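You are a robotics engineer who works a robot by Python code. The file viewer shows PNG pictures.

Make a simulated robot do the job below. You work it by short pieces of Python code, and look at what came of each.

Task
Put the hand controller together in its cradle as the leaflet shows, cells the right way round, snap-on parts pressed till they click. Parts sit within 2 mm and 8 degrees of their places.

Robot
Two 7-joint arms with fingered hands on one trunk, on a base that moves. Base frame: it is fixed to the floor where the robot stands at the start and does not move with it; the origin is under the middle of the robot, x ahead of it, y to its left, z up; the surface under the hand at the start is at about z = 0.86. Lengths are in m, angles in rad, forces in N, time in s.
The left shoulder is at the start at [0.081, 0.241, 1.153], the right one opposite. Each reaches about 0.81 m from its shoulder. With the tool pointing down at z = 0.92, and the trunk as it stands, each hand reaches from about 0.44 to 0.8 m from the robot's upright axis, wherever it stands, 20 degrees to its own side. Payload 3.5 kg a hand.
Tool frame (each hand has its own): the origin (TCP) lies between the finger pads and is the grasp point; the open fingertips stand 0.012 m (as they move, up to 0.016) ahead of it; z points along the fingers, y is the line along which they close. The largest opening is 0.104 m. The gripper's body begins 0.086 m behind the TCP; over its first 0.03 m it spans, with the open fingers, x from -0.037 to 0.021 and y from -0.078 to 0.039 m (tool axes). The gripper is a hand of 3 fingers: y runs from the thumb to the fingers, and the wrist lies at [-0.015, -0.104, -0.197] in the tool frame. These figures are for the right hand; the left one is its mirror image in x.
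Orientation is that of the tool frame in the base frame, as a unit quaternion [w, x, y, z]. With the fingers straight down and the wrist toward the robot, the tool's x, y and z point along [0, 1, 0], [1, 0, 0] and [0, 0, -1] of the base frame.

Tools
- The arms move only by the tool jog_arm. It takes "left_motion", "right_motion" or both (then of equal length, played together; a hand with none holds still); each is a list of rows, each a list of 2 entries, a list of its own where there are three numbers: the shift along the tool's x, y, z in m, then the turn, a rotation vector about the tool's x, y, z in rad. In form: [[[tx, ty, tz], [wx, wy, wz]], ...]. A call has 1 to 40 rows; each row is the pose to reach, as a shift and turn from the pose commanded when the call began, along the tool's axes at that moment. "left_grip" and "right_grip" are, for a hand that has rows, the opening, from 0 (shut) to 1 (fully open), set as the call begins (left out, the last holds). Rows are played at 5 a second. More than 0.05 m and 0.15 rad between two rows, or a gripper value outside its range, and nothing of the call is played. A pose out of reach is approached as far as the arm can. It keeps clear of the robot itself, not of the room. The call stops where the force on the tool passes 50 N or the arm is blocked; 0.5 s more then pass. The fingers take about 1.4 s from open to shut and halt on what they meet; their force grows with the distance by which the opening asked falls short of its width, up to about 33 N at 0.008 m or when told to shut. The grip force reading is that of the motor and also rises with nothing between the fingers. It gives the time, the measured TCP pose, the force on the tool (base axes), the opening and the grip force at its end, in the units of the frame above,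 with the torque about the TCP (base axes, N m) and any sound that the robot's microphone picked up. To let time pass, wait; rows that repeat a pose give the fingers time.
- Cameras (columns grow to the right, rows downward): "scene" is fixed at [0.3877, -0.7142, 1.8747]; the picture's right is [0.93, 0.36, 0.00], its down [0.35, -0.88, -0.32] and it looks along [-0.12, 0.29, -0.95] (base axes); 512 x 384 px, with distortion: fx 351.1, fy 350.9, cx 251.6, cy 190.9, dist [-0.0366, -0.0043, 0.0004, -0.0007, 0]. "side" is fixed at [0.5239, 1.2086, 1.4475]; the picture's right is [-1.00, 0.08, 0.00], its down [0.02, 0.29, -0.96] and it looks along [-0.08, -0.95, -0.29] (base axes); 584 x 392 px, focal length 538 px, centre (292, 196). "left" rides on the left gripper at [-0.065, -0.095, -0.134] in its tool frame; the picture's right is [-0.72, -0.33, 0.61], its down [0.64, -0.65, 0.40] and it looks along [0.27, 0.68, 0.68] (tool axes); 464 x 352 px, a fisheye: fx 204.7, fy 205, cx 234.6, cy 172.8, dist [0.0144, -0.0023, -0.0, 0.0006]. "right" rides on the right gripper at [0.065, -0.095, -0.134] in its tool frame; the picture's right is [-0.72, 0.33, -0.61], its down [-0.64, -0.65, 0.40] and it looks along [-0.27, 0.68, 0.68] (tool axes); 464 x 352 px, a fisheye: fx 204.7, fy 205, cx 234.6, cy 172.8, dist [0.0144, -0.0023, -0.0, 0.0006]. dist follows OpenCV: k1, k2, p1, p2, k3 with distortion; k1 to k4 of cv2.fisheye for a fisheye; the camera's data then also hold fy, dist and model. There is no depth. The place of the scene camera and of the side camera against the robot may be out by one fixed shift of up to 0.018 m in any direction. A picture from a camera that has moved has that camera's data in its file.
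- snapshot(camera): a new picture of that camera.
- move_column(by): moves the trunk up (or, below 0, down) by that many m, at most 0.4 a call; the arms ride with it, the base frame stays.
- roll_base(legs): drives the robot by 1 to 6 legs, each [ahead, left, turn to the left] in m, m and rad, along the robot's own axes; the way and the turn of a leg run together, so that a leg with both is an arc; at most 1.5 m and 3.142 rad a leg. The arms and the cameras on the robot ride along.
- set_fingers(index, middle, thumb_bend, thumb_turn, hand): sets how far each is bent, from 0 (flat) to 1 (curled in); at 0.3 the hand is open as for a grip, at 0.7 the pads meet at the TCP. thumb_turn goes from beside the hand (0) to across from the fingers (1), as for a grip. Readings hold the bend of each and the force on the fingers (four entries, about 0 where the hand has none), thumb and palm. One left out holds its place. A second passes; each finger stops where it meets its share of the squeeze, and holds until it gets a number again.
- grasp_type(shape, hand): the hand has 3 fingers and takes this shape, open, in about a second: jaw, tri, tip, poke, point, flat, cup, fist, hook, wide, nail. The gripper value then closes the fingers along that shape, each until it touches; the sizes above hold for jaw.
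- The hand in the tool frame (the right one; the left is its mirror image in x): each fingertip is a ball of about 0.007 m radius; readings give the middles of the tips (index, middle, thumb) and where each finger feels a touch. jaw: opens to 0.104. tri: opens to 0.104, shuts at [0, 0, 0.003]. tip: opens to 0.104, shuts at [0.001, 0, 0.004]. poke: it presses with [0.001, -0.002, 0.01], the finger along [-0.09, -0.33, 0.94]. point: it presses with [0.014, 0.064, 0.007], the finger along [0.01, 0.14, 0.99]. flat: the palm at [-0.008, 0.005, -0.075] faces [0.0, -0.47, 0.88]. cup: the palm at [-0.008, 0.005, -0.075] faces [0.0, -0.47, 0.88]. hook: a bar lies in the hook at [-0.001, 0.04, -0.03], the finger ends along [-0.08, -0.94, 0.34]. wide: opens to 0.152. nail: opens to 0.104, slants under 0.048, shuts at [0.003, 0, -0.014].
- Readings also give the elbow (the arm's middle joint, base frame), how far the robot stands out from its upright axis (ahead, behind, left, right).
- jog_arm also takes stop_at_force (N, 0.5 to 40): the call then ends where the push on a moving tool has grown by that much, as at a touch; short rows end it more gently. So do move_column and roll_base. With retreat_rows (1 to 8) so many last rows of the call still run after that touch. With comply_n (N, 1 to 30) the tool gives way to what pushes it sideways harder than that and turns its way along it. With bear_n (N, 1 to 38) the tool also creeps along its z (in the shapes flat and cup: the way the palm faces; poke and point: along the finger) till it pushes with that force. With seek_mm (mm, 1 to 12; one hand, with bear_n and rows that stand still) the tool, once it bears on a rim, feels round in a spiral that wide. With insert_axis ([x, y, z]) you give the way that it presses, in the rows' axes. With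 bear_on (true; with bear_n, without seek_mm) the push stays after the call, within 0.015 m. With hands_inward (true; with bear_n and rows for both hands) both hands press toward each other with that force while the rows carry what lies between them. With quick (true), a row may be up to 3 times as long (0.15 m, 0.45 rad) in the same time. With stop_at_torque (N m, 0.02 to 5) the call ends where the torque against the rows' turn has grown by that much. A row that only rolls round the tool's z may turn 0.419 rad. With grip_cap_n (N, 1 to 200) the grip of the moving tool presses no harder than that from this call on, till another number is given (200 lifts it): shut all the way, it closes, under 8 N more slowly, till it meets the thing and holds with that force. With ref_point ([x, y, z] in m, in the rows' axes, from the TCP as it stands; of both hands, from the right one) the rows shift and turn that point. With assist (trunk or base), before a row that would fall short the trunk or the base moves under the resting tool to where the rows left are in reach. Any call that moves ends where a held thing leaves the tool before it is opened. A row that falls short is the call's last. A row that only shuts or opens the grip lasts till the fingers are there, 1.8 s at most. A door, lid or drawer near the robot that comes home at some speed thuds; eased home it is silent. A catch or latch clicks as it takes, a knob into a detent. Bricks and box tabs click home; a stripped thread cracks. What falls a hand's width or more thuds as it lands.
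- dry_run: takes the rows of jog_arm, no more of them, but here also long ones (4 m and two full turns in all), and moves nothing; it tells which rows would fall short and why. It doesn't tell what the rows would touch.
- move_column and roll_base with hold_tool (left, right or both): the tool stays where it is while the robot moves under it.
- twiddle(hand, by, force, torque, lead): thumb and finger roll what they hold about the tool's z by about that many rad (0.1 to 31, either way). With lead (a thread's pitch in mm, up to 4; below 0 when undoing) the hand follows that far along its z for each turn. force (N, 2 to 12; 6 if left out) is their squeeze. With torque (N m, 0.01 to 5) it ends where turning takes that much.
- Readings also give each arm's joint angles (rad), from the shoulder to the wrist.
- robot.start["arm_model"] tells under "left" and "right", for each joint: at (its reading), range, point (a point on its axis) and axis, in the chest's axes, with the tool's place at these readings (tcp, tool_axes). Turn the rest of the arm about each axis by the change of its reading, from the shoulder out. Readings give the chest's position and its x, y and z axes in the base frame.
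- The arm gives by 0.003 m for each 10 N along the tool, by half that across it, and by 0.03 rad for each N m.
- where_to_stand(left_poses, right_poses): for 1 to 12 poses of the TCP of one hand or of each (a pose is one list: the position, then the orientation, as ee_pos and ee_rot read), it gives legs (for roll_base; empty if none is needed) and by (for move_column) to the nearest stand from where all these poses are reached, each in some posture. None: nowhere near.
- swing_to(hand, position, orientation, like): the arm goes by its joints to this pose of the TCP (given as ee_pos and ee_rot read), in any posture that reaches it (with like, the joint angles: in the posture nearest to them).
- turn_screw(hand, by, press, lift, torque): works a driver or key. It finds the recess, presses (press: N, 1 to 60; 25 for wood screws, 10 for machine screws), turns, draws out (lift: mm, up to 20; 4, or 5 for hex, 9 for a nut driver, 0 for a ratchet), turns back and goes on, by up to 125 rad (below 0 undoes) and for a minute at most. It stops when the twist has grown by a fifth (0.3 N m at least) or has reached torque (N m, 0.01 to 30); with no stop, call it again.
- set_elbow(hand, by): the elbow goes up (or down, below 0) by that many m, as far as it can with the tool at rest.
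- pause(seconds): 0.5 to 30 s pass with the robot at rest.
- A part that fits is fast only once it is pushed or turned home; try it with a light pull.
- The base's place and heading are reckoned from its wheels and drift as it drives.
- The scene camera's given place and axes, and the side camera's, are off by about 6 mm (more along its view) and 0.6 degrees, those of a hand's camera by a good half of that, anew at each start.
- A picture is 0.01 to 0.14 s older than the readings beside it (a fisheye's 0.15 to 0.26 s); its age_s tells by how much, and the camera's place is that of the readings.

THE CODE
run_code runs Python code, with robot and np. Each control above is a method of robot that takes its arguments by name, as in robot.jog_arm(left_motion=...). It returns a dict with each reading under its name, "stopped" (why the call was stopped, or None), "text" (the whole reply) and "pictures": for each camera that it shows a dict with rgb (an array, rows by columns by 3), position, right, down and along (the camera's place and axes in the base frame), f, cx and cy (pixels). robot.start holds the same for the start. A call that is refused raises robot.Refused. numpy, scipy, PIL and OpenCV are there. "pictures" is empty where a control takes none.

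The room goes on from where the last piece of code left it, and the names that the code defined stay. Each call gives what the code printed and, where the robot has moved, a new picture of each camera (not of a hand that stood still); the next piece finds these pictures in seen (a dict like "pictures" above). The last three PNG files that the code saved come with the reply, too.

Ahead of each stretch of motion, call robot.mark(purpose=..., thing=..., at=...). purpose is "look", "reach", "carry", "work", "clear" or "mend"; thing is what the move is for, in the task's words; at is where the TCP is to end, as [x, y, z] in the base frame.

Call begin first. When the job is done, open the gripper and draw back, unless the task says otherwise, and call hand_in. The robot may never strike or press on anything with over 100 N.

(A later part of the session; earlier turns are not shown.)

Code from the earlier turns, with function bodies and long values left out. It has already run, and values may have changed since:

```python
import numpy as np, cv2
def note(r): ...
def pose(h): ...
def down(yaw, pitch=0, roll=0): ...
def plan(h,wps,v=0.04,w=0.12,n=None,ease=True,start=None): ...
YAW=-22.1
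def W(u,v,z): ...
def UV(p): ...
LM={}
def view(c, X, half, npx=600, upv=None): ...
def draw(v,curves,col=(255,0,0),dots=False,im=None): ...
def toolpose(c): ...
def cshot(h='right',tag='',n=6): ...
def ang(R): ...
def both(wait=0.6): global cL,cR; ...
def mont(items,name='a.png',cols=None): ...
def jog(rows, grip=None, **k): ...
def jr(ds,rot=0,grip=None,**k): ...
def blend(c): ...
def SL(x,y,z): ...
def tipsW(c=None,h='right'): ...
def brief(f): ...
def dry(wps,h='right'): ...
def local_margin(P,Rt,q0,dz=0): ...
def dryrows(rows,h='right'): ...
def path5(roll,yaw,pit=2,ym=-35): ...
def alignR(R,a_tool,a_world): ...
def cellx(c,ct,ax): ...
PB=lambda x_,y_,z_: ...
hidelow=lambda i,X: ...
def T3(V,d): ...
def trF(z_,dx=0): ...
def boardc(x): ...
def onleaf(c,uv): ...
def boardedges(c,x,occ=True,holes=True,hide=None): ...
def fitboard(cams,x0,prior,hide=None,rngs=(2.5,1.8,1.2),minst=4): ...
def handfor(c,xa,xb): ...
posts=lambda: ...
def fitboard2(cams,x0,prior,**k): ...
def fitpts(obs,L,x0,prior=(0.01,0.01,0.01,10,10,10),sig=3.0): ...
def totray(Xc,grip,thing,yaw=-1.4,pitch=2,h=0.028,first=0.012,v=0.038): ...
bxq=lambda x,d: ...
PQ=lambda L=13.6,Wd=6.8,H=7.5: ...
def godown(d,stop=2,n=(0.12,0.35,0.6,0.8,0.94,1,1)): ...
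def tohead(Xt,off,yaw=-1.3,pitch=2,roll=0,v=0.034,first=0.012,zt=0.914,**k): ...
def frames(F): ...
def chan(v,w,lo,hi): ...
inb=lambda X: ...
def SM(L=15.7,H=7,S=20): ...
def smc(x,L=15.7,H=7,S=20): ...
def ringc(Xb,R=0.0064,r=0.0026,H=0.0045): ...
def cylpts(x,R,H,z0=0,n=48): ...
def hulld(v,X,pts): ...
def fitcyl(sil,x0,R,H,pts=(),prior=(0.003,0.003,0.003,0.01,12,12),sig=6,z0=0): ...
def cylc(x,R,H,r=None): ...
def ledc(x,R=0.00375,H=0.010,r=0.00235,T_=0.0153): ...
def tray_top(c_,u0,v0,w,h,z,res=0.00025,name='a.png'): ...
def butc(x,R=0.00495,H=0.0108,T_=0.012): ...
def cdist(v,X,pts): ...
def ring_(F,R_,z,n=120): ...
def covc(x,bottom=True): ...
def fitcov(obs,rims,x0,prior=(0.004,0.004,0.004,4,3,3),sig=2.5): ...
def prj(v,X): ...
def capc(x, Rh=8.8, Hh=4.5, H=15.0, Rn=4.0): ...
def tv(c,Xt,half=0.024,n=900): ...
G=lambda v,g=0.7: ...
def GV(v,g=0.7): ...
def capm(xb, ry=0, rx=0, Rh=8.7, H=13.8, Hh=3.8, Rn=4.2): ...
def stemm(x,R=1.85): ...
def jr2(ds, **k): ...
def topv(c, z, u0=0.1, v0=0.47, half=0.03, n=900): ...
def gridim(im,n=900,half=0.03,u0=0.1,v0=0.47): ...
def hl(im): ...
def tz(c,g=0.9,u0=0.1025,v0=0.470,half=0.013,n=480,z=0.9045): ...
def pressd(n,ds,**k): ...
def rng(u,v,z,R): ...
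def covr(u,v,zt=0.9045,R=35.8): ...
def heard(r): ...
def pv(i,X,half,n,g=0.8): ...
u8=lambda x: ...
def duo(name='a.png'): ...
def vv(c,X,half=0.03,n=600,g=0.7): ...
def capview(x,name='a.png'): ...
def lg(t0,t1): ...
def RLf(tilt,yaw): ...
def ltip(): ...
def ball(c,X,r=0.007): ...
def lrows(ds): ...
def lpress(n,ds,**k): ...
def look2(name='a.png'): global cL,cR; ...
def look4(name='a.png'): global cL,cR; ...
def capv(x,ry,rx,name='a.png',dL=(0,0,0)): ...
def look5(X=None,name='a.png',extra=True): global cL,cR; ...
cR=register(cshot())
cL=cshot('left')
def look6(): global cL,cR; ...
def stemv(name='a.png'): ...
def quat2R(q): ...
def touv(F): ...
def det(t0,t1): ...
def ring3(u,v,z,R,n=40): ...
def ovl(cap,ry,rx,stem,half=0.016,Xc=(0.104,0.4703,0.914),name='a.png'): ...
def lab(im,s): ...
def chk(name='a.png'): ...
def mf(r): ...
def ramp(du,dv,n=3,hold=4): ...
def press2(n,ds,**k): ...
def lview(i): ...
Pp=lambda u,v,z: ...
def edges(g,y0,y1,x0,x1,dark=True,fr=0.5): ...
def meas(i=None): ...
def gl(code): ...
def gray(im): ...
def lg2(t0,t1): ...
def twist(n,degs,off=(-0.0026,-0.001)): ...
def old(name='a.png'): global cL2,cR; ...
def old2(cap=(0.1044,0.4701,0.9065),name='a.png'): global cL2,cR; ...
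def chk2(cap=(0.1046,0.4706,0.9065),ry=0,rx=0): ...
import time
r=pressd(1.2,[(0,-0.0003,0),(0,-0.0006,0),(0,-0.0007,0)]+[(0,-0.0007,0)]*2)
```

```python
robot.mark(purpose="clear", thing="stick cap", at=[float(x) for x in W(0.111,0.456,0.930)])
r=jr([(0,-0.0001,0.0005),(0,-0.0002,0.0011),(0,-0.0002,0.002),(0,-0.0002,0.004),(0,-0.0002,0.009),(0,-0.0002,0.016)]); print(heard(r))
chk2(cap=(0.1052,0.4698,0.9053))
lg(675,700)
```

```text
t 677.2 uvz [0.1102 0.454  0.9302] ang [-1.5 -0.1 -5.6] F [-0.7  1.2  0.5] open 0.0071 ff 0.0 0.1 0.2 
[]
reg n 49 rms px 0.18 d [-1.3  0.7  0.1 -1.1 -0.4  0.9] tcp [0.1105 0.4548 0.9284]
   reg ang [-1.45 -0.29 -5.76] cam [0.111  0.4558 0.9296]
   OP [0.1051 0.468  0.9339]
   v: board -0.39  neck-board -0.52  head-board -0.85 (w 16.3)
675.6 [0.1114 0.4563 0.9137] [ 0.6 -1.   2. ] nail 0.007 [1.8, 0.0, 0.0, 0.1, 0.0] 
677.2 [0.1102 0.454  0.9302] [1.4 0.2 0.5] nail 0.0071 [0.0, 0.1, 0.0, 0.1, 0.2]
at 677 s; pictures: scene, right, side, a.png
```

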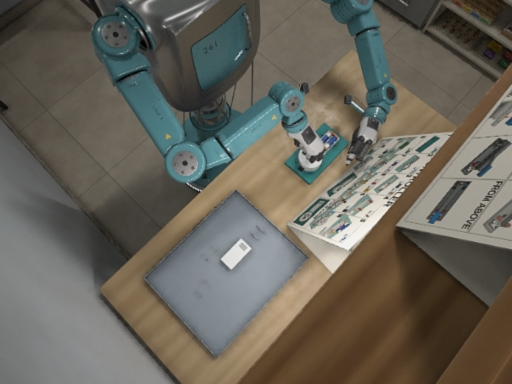

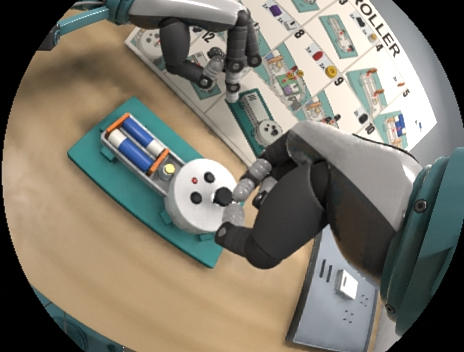

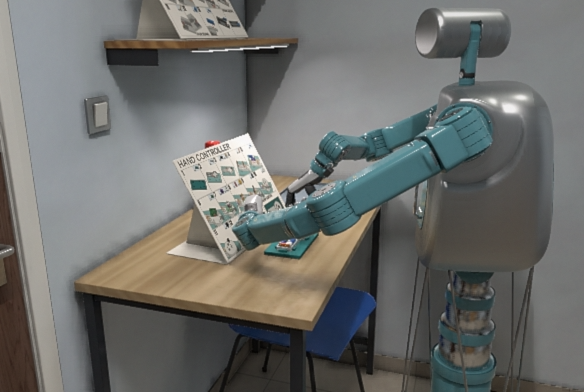

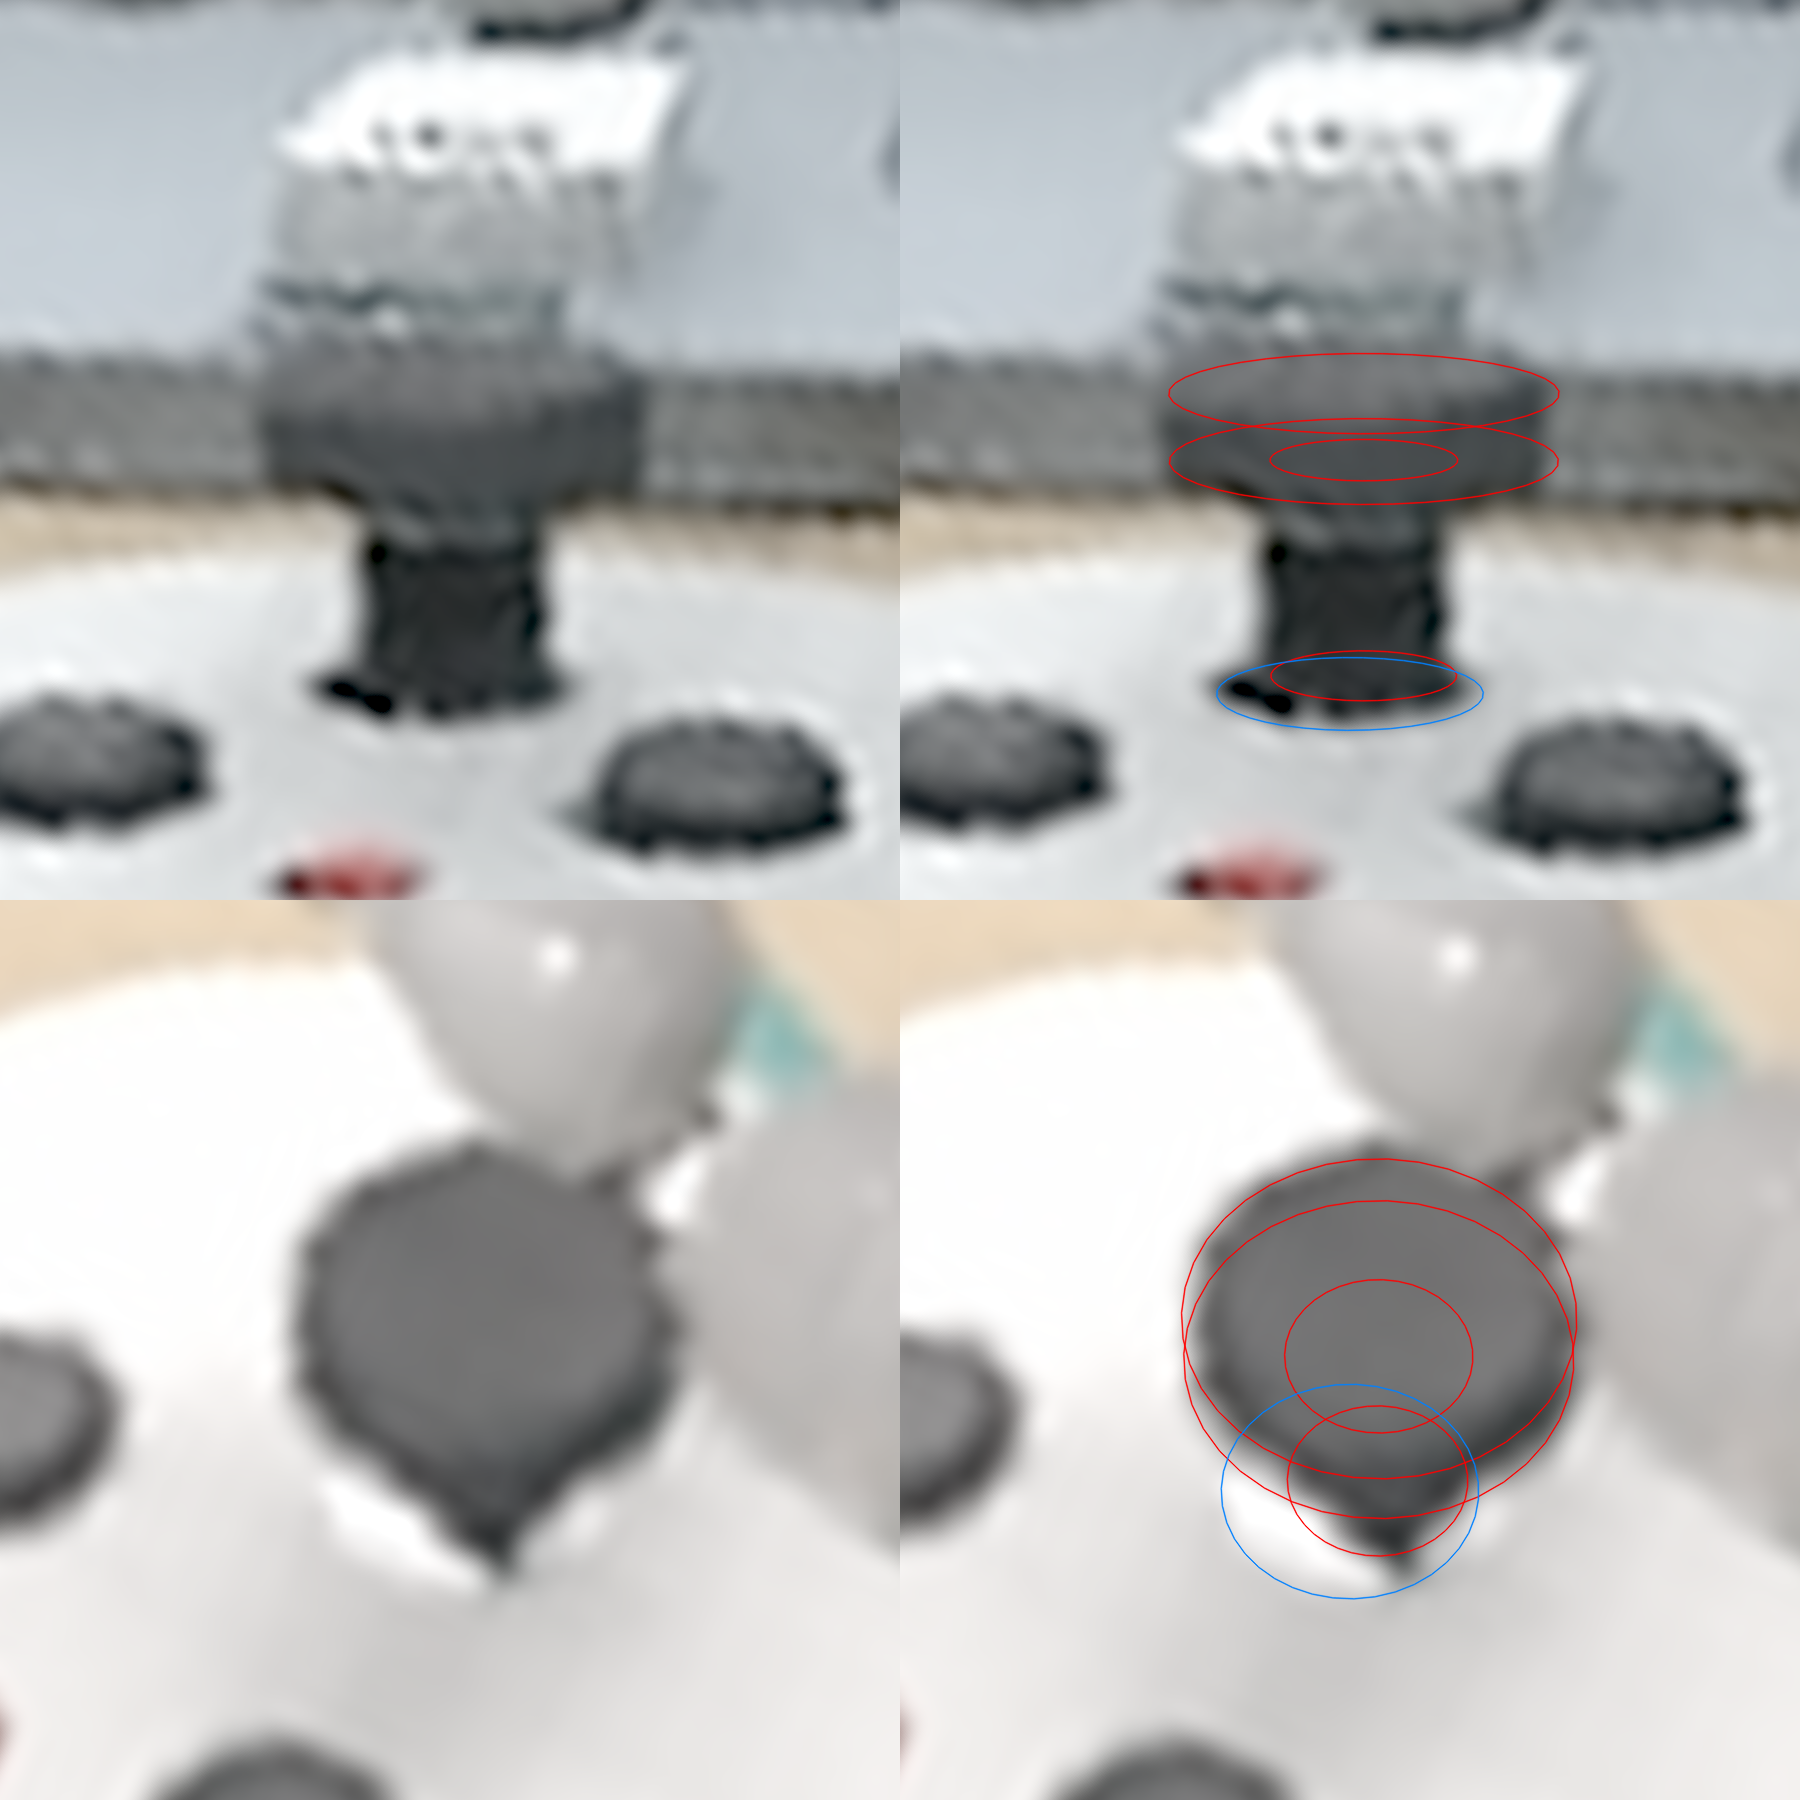

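```python
for n in ['KH','KG','KL','CH1','CG1','BH1','LG','SG']:
    c=globals()[n]; print(n, np.round(UV(np.array(c['position'])),3), c['rgb'].shape)
print(list(LM.keys()))
```

```text
KH [0.465 0.417 1.032] (352, 464, 3)
KG [0.463 0.417 1.007] (352, 464, 3)
KL [0.465 0.416 1.024] (352, 464, 3)
CH1 [0.492 0.49  1.043] (352, 464, 3)
CG1 [0.491 0.494 1.011] (352, 464, 3)
BH1 [0.323 0.424 1.013] (352, 464, 3)
LG [0.44  0.412 0.993] (352, 464, 3)
SG [0.58  0.4   0.995] (352, 464, 3)
['lf0', 'lf1', 'lf2', 'lf3', 'lf4', 'lf5', 'lf6', 'lf7', 'lf8', 'lf9', 'lf10', 'lf11', 'lf12', 'lf13', 'lf14', 'lf15', 'lf16', 'lf17', 'lf18', 'lf19', 'lf20', 'lf21', 'lf22', 'lf23', 'lf24', 'lf25', 'lf26', 'lf27', 'lf28', 'lf29', 'lf30', 'lf31', 'lf32', 'lf33', 'lf34', 'lf35', 'lf36', 'lf37', 'lf38', 'lf39', 'lf40', 'lf41', 'lf42', 'lf43', 'lf44', 'lf45', 'lf46', 'lf47', 'lf48', 'lf49', 'lf50', 'lf51', 'lf52', 'lf53', 'lf54', 'lf55', 'lf56', 'lf57', 'lf58', 'lf59', 'lf60', 'lf61', 'lf62', 'lf63', 'lf64', 'lf65', 'lf66', 'lf67', 'lf68', 'lf69', 'lf70', 'lf71', 'lf72', 'lf73', 'lf74', 'lf75', 'lf76', 'lf77', 'lf78', 'lf79', 'lf80', 'lf81', 'lf82', 'lf83', 'lf84', 'lf85', 'lf86', 'lf87', 'lf88', 'lf89', 'lf90', 'lf91', 'lf92', 'lf93', 'lf94', 'lf95', 'lf96', 'lf97', 'lf98', 'lf99', 'lf100', 'lf101', 'lf102', 'lf103', 'lf104', 'lf105', 'lf106', 'lf107', 'lf108', 'lf109', 'lf110', 'lf111', 'lf112', 'lf113', 'lf114', 'lf115', 'lf116', 'lf117', 'lf118', 'lf119', 'lf120', 'lf121', 'lf122', 'lf123', 'lf124', 'lf125', 'lf126', 'lf127', 't_hnl', 't_hfr', 't_trace', 't_groove', 'c_FL', 'c_NL', 'c_FR', 'c_NR', 's_plusN', 's_plusF', 's_postFL', 's_postNR', 's_pinFR', 's_trigpin', 's_ring', 's_ribL', 's_ribR']
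at 677 s; pictures: none, as the robot has not moved
```

```python
Xc=W(0.452,0.503,0.875)
names=['KH','KG','CH1','BH1','LG','SG']
VS={n:view(globals()[n],Xc,0.06,620) for n in names}
mont([G(VS[n],1.3) for n in names],'a.png',3)
```

```text
at 677 s; pictures: a.png
```

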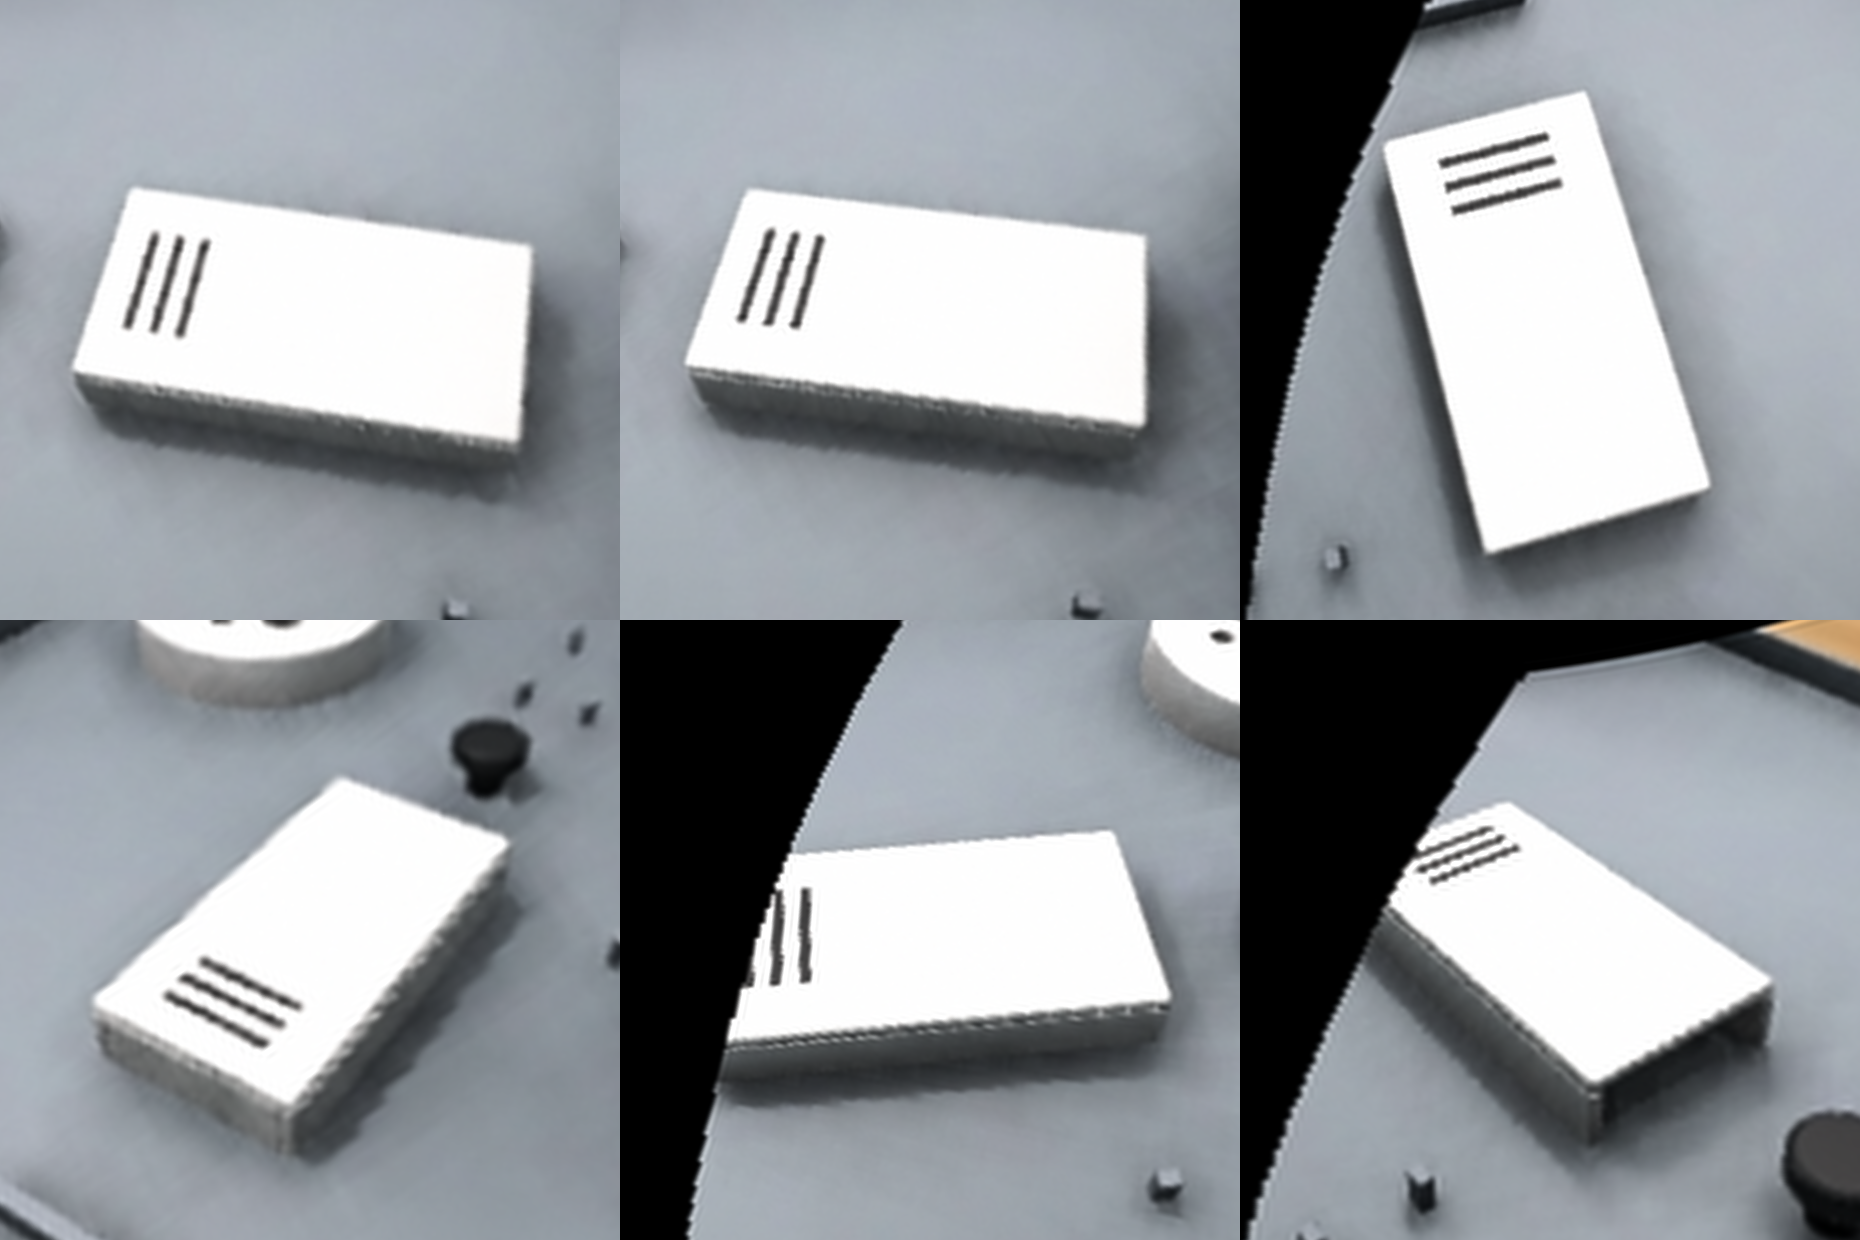

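```python
from scipy.optimize import least_squares
OBS={'KH':{'tFL':(131,187),'tFR':(533,245),'tNR':(520,443),'tNL':(74,369)},
'KG':{'tFL':(127,188),'tFR':(527,235),'tNR':(524,426),'tNL':(65,364)},
'CH1':{'tFL':(347,91),'tNL':(144,144),'tNR':(247,553),'tFR':(470,486)},
'BH1':{'tFL':(93,380),'tNL':(288,485),'tNR':(510,223),'tFR':(341,157),'bNL':(285,535),'bFL':(105,432)},
'LG':{'tFR':(492,211),'tNR':(551,378),'bNR':(537,420)},
'SG':{'tFL':(270,182),'tFR':(533,361),'tNR':(357,464),'bNR':(357,523),'bFR':(528,427)}}
def bcP(x,key):
    u,v,z,yaw,L,Wd,H=x
    a=np.radians(yaw); sx=-1 if key[2]=='L' else 1; sy=1 if key[1]=='F' else -1
    du=sx*L/2*np.cos(a)-sy*Wd/2*np.sin(a); dv=sx*L/2*np.sin(a)+sy*Wd/2*np.cos(a)
    return W(u+du,v+dv,z-(H if key[0]=='b' else 0))
def resb(x):
    o=[]
    for n,d in OBS.items():
        for k,p in d.items(): o+=list(np.ravel(prj(VS[n],bcP(x,k)))-np.array(p))
    return np.array(o)
s=least_squares(resb,[0.452,0.503,0.8815,0,0.085,0.044,0.015],x_scale=[.001,.001,.001,1,.001,.001,.001])
XB=s.x; print(np.round(XB,4), np.sqrt(np.mean(s.fun**2)))
def bcC(x):
    t=[bcP(x,k) for k in ['tFL','tFR','tNR','tNL','tFL']]; b=[bcP(x,k) for k in ['bFL','bFR','bNR','bNL','bFL']]
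    return [np.array(t),np.array(b)]+[np.array([t[i],b[i]]) for i in range(4)]
mont([draw(VS[n],bcC(XB),im=G(VS[n],0.8)) for n in names],'a.png',3)
```

```text
[ 0.4522  0.5015  0.8796 -1.7478  0.0809  0.0411  0.0147] 3.179678030418622
at 677 s; pictures: a.png
```

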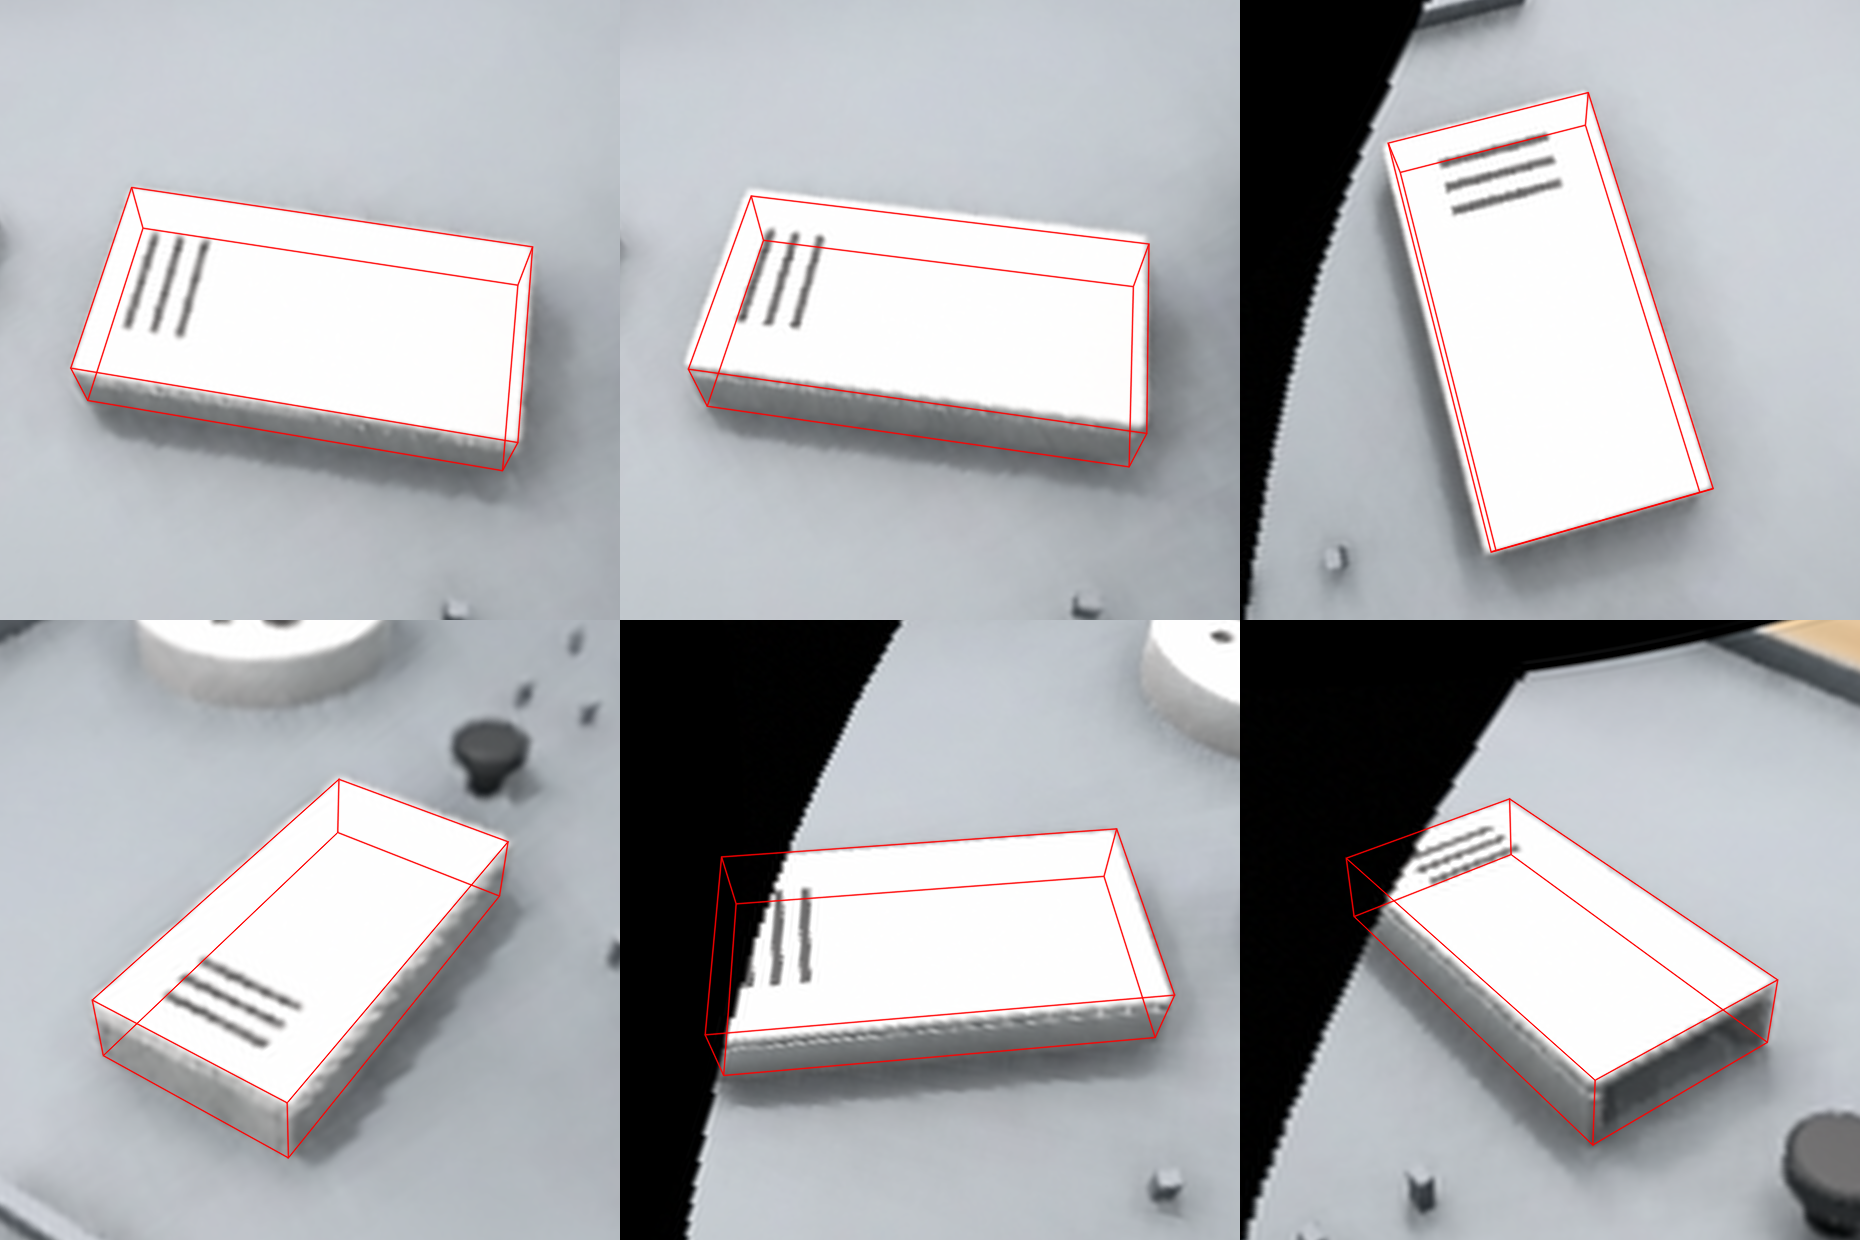

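```python
both(0.3)
vR=view(cR,SL(-75,0,12),0.06,950); vL=view(cL,SL(-75,0,12),0.06,950)
def boxS(x0,x1,hw,z0,z1,dx=1.0):
    P=lambda x,y,z: SL(x+dx,y,z)
    t=[P(x0,hw,z1),P(x1,hw,z1),P(x1,-hw,z1),P(x0,-hw,z1),P(x0,hw,z1)]
    b=[P(x0,hw,z0),P(x1,hw,z0),P(x1,-hw,z0),P(x0,-hw,z0),P(x0,hw,z0)]
    return [np.array(t),np.array(b)]+[np.array([t[i],b[i]]) for i in range(4)]
mont([G(vR,1.0),draw(vR,boxS(-118,-38,19.5,10.4,24),im=G(vR,1.0)),G(vL,1.0),draw(vL,boxS(-118,-38,19.5,10.4,24),im=G(vL,1.0))],'a.png',2)
print(np.round(UV(np.array(cL['position'])),3))
```

```text
reg n 49 rms px 0.17 d [-1.3  0.7  0.1 -1.1 -0.5  0.9] tcp [0.1105 0.4547 0.9284]
   reg ang [-1.45 -0.29 -5.76] cam [0.111  0.4558 0.9296]
[-0.084  0.451  0.958]
at 677 s; pictures: a.png
```

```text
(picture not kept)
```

```python
for n in ['go','gor','jog','carry','dry','jr','press','blend','both']:
    print(n,':',brief(globals()[n])[:1500]); print()
```

```text
go : plan + NULL h, wps v, w n, ease (6) =rows, rows; rows -1 [] <LIS1> hold * += =rows; h '_motion' + rows <MAP1> =a; grip pop_jump_if_none:to L1 float + NULL grip (1) a, h '_grip' + =; note + NULL robot jog_arm () <MAP0> a dict_merge kw dict_merge (1) (1) =r; show to_bool pop_jump_if_false:to L2 brief + NULL h (1) ; extra + NULL r (1) ; r RET;

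gor : plan + NULL 'right' wps, v w, n ease (6) =rows; jog + NULL rows, rows -1 [] <LIS1> hold * + grip <TUP2> <MAP0> k dict_merge (1) RET;

jog : pose + NULL 'right' (1) 1 [] =R0; CH 'S' [] to_bool pop_jump_if_true:to L1 CH 'S' [] append + NULL|self R0 copy + NULL|self (0) (1) ; Rcmd + NULL (0) T R0 @ =M, rows; get_iter t w a swap <LIS0> swap get_iter for_iter:to L7 unpack_sequence =t, w; M np array + NULL|self t (1) @ get_iter a swap <LIS0> swap get_iter for_iter:to L4 =a; float + NULL a (1) list_append jump_backward:to L3 end_for ; swap =a; M np array + NULL|self w (1) @ get_iter a swap <LIS0> swap get_iter for_iter:to L6 =a; float + NULL a (1) list_append jump_backward:to L5 end_for ; swap =a; <LIS2> list_append jump_backward:to L2 end_for ; =rr; =w; =t; =a; grip pop_jump_if_none:to L8 float + NULL grip (1) k 'right_grip' =; 'insert_axis' k contains_op pop_jump_if_false:to L11 M np array + NULL|self k 'insert_axis' [] (1) @ get_iter a swap <LIS0> swap get_iter for_iter:to L10 =a; float + NULL a (1) list_append jump_backward:to L9 end_for ; swap =a; k 'insert_axis' =; note + NULL robot jog_arm () 'right_motion' rr <MAP1> k dict_merge (1) (1) =r; pose + NULL 'right' (1) 1 [] =R1; CH 'Q' [] Rot from_rotvec + NULL|self rr -1 [] 1 [] (1) as_matrix + NULL|self (0) @ =Q; Rot from_matrix + NULL|self Rcmd + NULL (0) CH 'Q' [] T @ Q @ T R1 @ (1) magnitude + NULL|self (0) 0.02 compare_op:bool(>) pop_jump_if_true:to L12 r 'stopped' [] to_bool pop_jump_if_false:to L13 np linalg norm + NULL|self rr -1 [] 1 [] (1) 0.02 compare_op:bool(>) pop_jump_if_false:to L13 CH 'Q' [] Rcmd + NULL (0) T @ R1 @ =Q; print + NULL '   (chain reset)

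carry : pose + NULL 'right' (1) unpack_sequence =p0, R0; wps -1 [] unpack_sequence =pe, Re; jog + NULL plan + NULL 'right' wps None -1 binary_slice pe ez 0.011 * + Re <TUP2> <LIS1> + v, w (4) slow get_iter d swap <LIS0> swap get_iter for_iter:to L2 =d; torow + NULL p0, R0 pe ez d * + Re (4) list_append jump_backward:to L1 end_for ; swap =d; + grip <TUP2> <MAP0> k dict_merge (1) RET; swap ; swap =d; reraise

dry : pose + NULL h (1) unpack_sequence =p, R; wps get_iter a b swap <LIS0> swap get_iter for_iter:to L2 unpack_sequence =a, b; torow + NULL p, R a, b (4) list_append jump_backward:to L1 end_for ; =rows; =a; =b; robot dry_run () <MAP0> h '_motion' + rows get_iter a b swap <LIS0> swap get_iter for_iter:to L4 unpack_sequence =a, b; list + NULL map + NULL float a (2) (1) list + NULL map + NULL float b (2) (1) <LIS2> list_append jump_backward:to L3 end_for ; swap =b; =a; <MAP1> dict_merge (1) =r; len + NULL rows (1) r 'text' [] split + NULL|self '\n' (1) 0 [] None 230 binary_slice <TUP2> RET; swap ; swap =b; =a; reraise swap ; swap =b; =a; reraise

jr : jog + NULL rows_rel + NULL ds, rot (2) grip <TUP2> <MAP0> k dict_merge (1) RET;

press : jr + NULL d <LIS1> rows * <TUP1> n pose + NULL 'right' (1) 1 [] T ez unary_negative @ tolist + NULL|self (0) ('bear_n', 'insert_axis') <CON2> k dict_merge (1) RET;

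blend : toolpose + NULL c (1) unpack_sequence =p, R; np array + NULL|self c 'st' [] 'right_ee_pos' [] (1) q2R + NULL c 'st' [] 'right_ee_rot' [] (1) =Q, q; fromtool + NULL c, p 0.6 * q 0.4 * + Rot from_matrix + NULL|self np array + NULL|self R, R Q <LIS3> (1) (1) mean + NULL|self (0) as_matrix + NULL|self (0) (3) RET;

both : time sleep + NULL|self wait (1) ; register + NULL cshot + NULL (0) (1) =cR; lkreg + NULL cshot + NULL 'left' (1) LREF LX False (4) =cL; print + NULL '   reg ang' ang + NULL toolpose + NULL cR (1) 1 [] (1) round + NULL|self 2 (1) 'cam' UV + NULL toolpose + NULL cal + NULL PICS -2 [] (1) (1) 0 [] (1) (4) ; return_const:None
at 677 s; pictures: none, as the robot has not moved
```

```python
pl,Rl=pose('left')
RB=down(YAW-1.75,0,0)
wR=[(W(0.125,0.455,0.948),down(YAW-1.5,-5,0)),(W(0.29,0.455,0.952),down(YAW-1.6,-2,0)),(W(0.42,0.492,0.935),RB),(W(0.4515,0.5015,0.912),RB)]
wL=[(W(-0.036,0.567,0.94),Rl)]
print(dry(wR,'right')); print(dry(wL,'left'))
rowsR=plan('right',wR,0.04,0.13,None,True); n=len(rowsR)
rowsL=plan('left',wL,0.04,0.12,n,True)
print(n,len(rowsL))
print(np.round(rowsL[-1][0],4), np.round(rowsR[-1][0],4))
```

```text
(4, 'every row is in reach')
(1, 'every row is in reach')
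12 12
[ 0.0282 -0.0401 -0.0697] [-0.3399  0.058   0.0127]
at 677 s; pictures: scene, side
```

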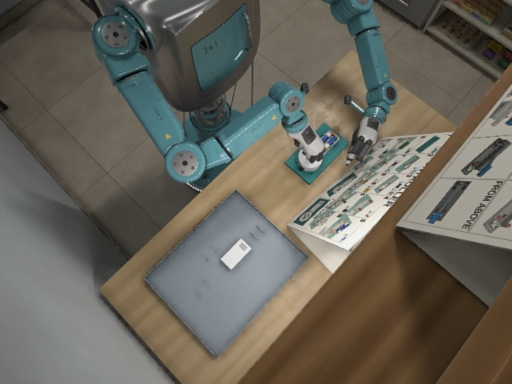

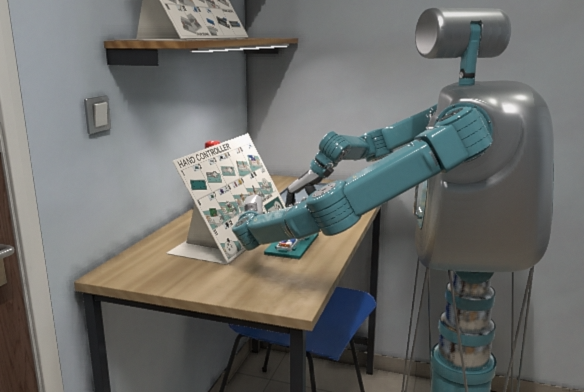

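```python
robot.mark(purpose="reach", thing="battery cover", at=[float(x) for x in W(0.4522,0.5015,0.877)])
fl=lambda rows:[[[float(a) for a in t],[float(a) for a in w]] for t,w in rows]
r=jog(rowsR+[rowsR[-1]],0.6,left_motion=fl(rowsL+[rowsL[-1]])); print(heard(r))
r=note(robot.grasp_type(shape='jaw',hand='right')); print(heard(r))
time.sleep(0.3)
cR=blend(cshot())
p,R=toolpose(cR); print(UV(p),ang(R)); print(tipsW(cR))
v1=view(cR,W(0.452,0.502,0.877),0.07,950)
mont([G(v1,1.2),draw(v1,bcC(XB),im=G(v1,1.2))],'a.png',2)
```

```text
t 680.7 uvz [0.4497 0.503  0.9119] ang [-1.6  0.  -0.6] F [0.5 0.4 0. ] open 0.0623 ff 0.1 0.0 0.0 
[]
[]
[0.451  0.5025 0.9117] [-1.4835 -0.1048 -0.5064]
[[ 0.3506 -0.6239  0.9106]
 [ 0.3383 -0.6376  0.9082]
 [ 0.2421 -0.5836  0.9116]]
at 682 s; pictures: scene, right, left, side, a.png
```

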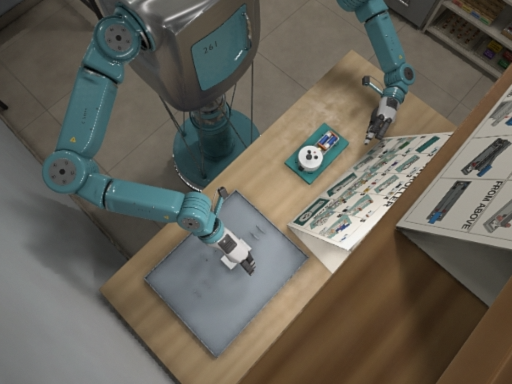

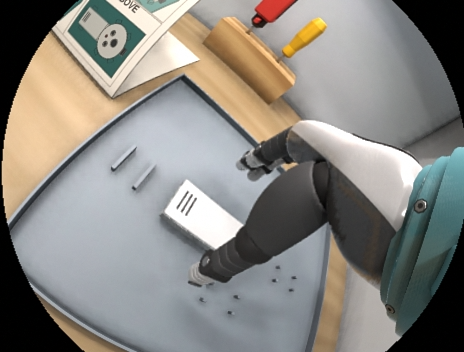

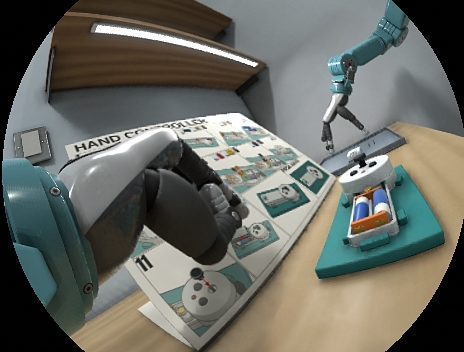

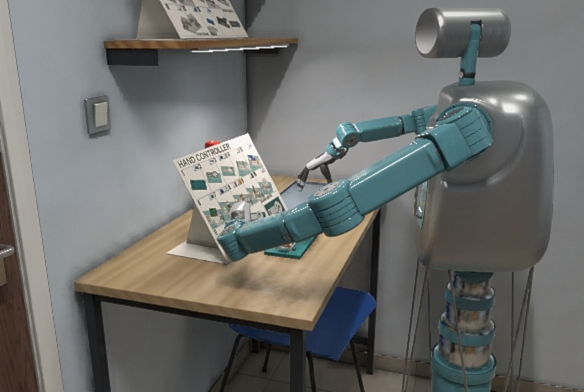

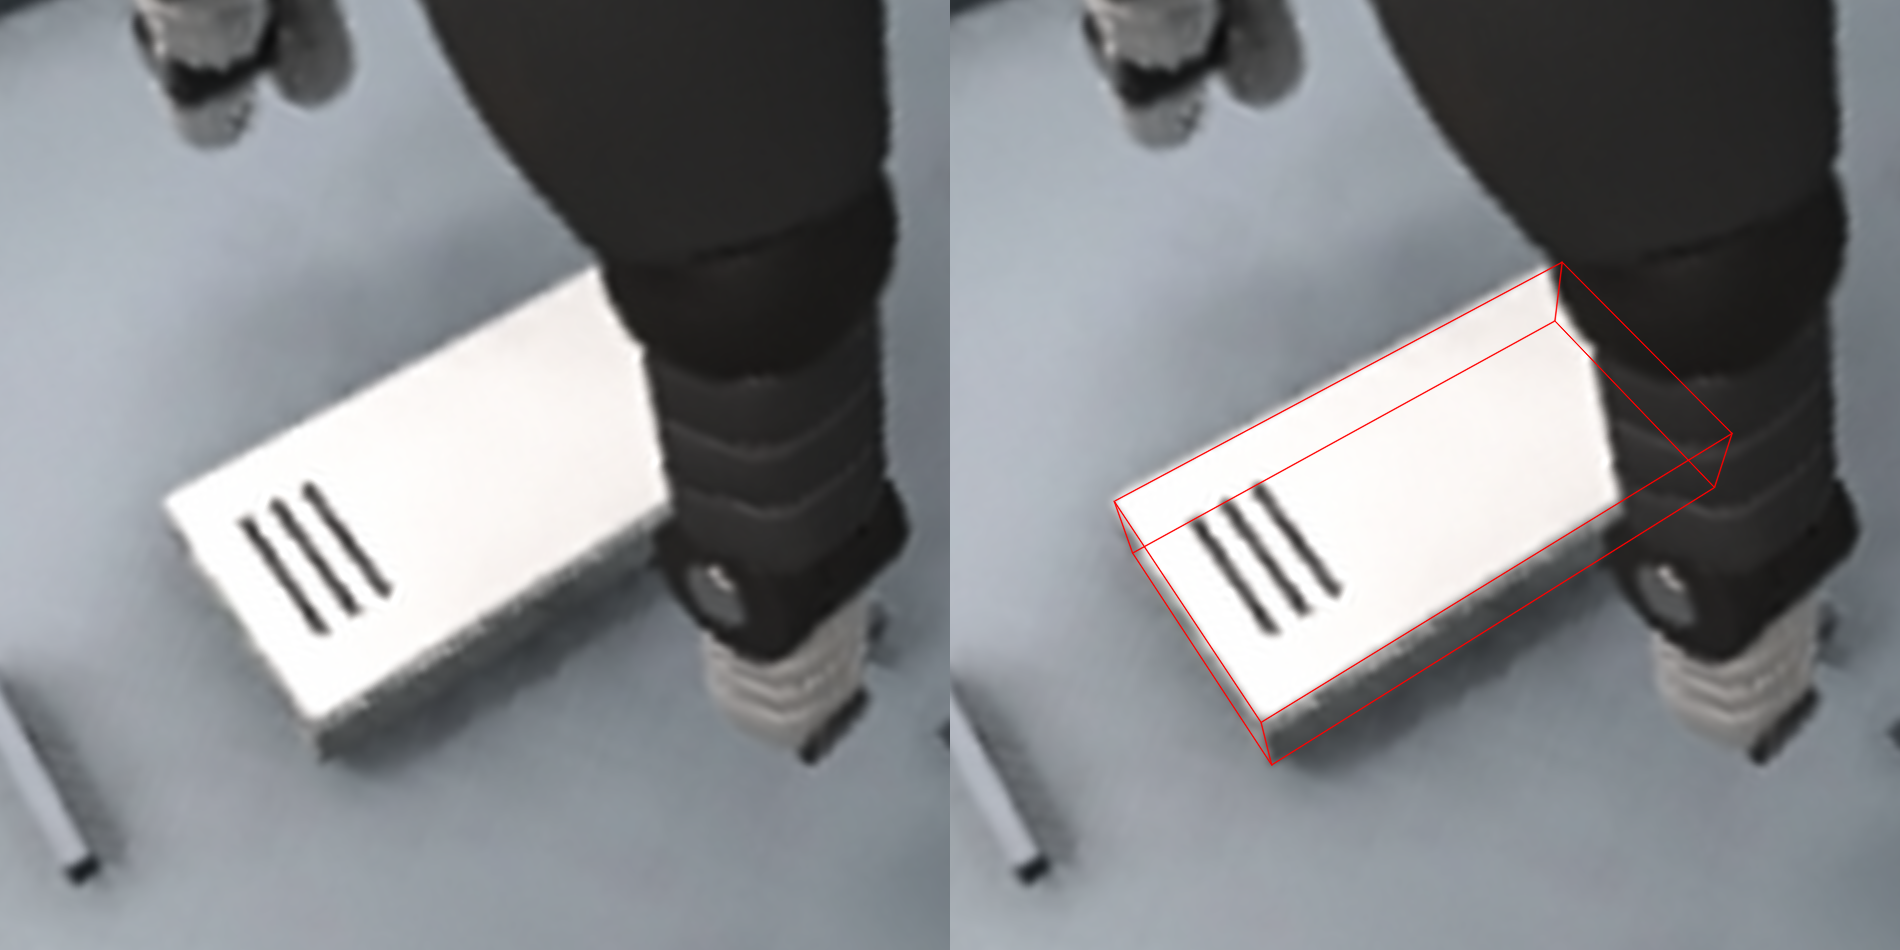

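```python
d=np.array([0.0002,-0.0007,-0.0337])
r=jr([tuple(d*s) for s in (0.12,0.35,0.6,0.8,0.92,0.98,1,1)],grip=0.54,stop_at_force=3); print(heard(r), r['stopped'])
time.sleep(0.3)
cR=blend(cshot()); cG=cR
p,R=toolpose(cR); print(UV(p),ang(R)); T=tipsW(cR); print([np.round(UV(t),4) for t in T])
v1=view(cR,W(0.452,0.502,0.877),0.06,950)
mont([G(v1,1.2),draw(v1,bcC(XB),im=G(v1,1.2))],'a.png',2)
```

```text
t 684.1 uvz [0.4517 0.5018 0.8791] ang [-1.6  0.  -0.6] F [0.2 0.6 0.6] open 0.0561 ff 0.0 0.0 0.0 
[] None
[0.4513 0.5014 0.8784] [-1.5845 -0.1117 -0.5096]
[array([0.4458, 0.5365, 0.8761]), array([0.4633, 0.5356, 0.8758]), array([0.4506, 0.4672, 0.8781])]
at 684 s; pictures: scene, right, side, a.png
```

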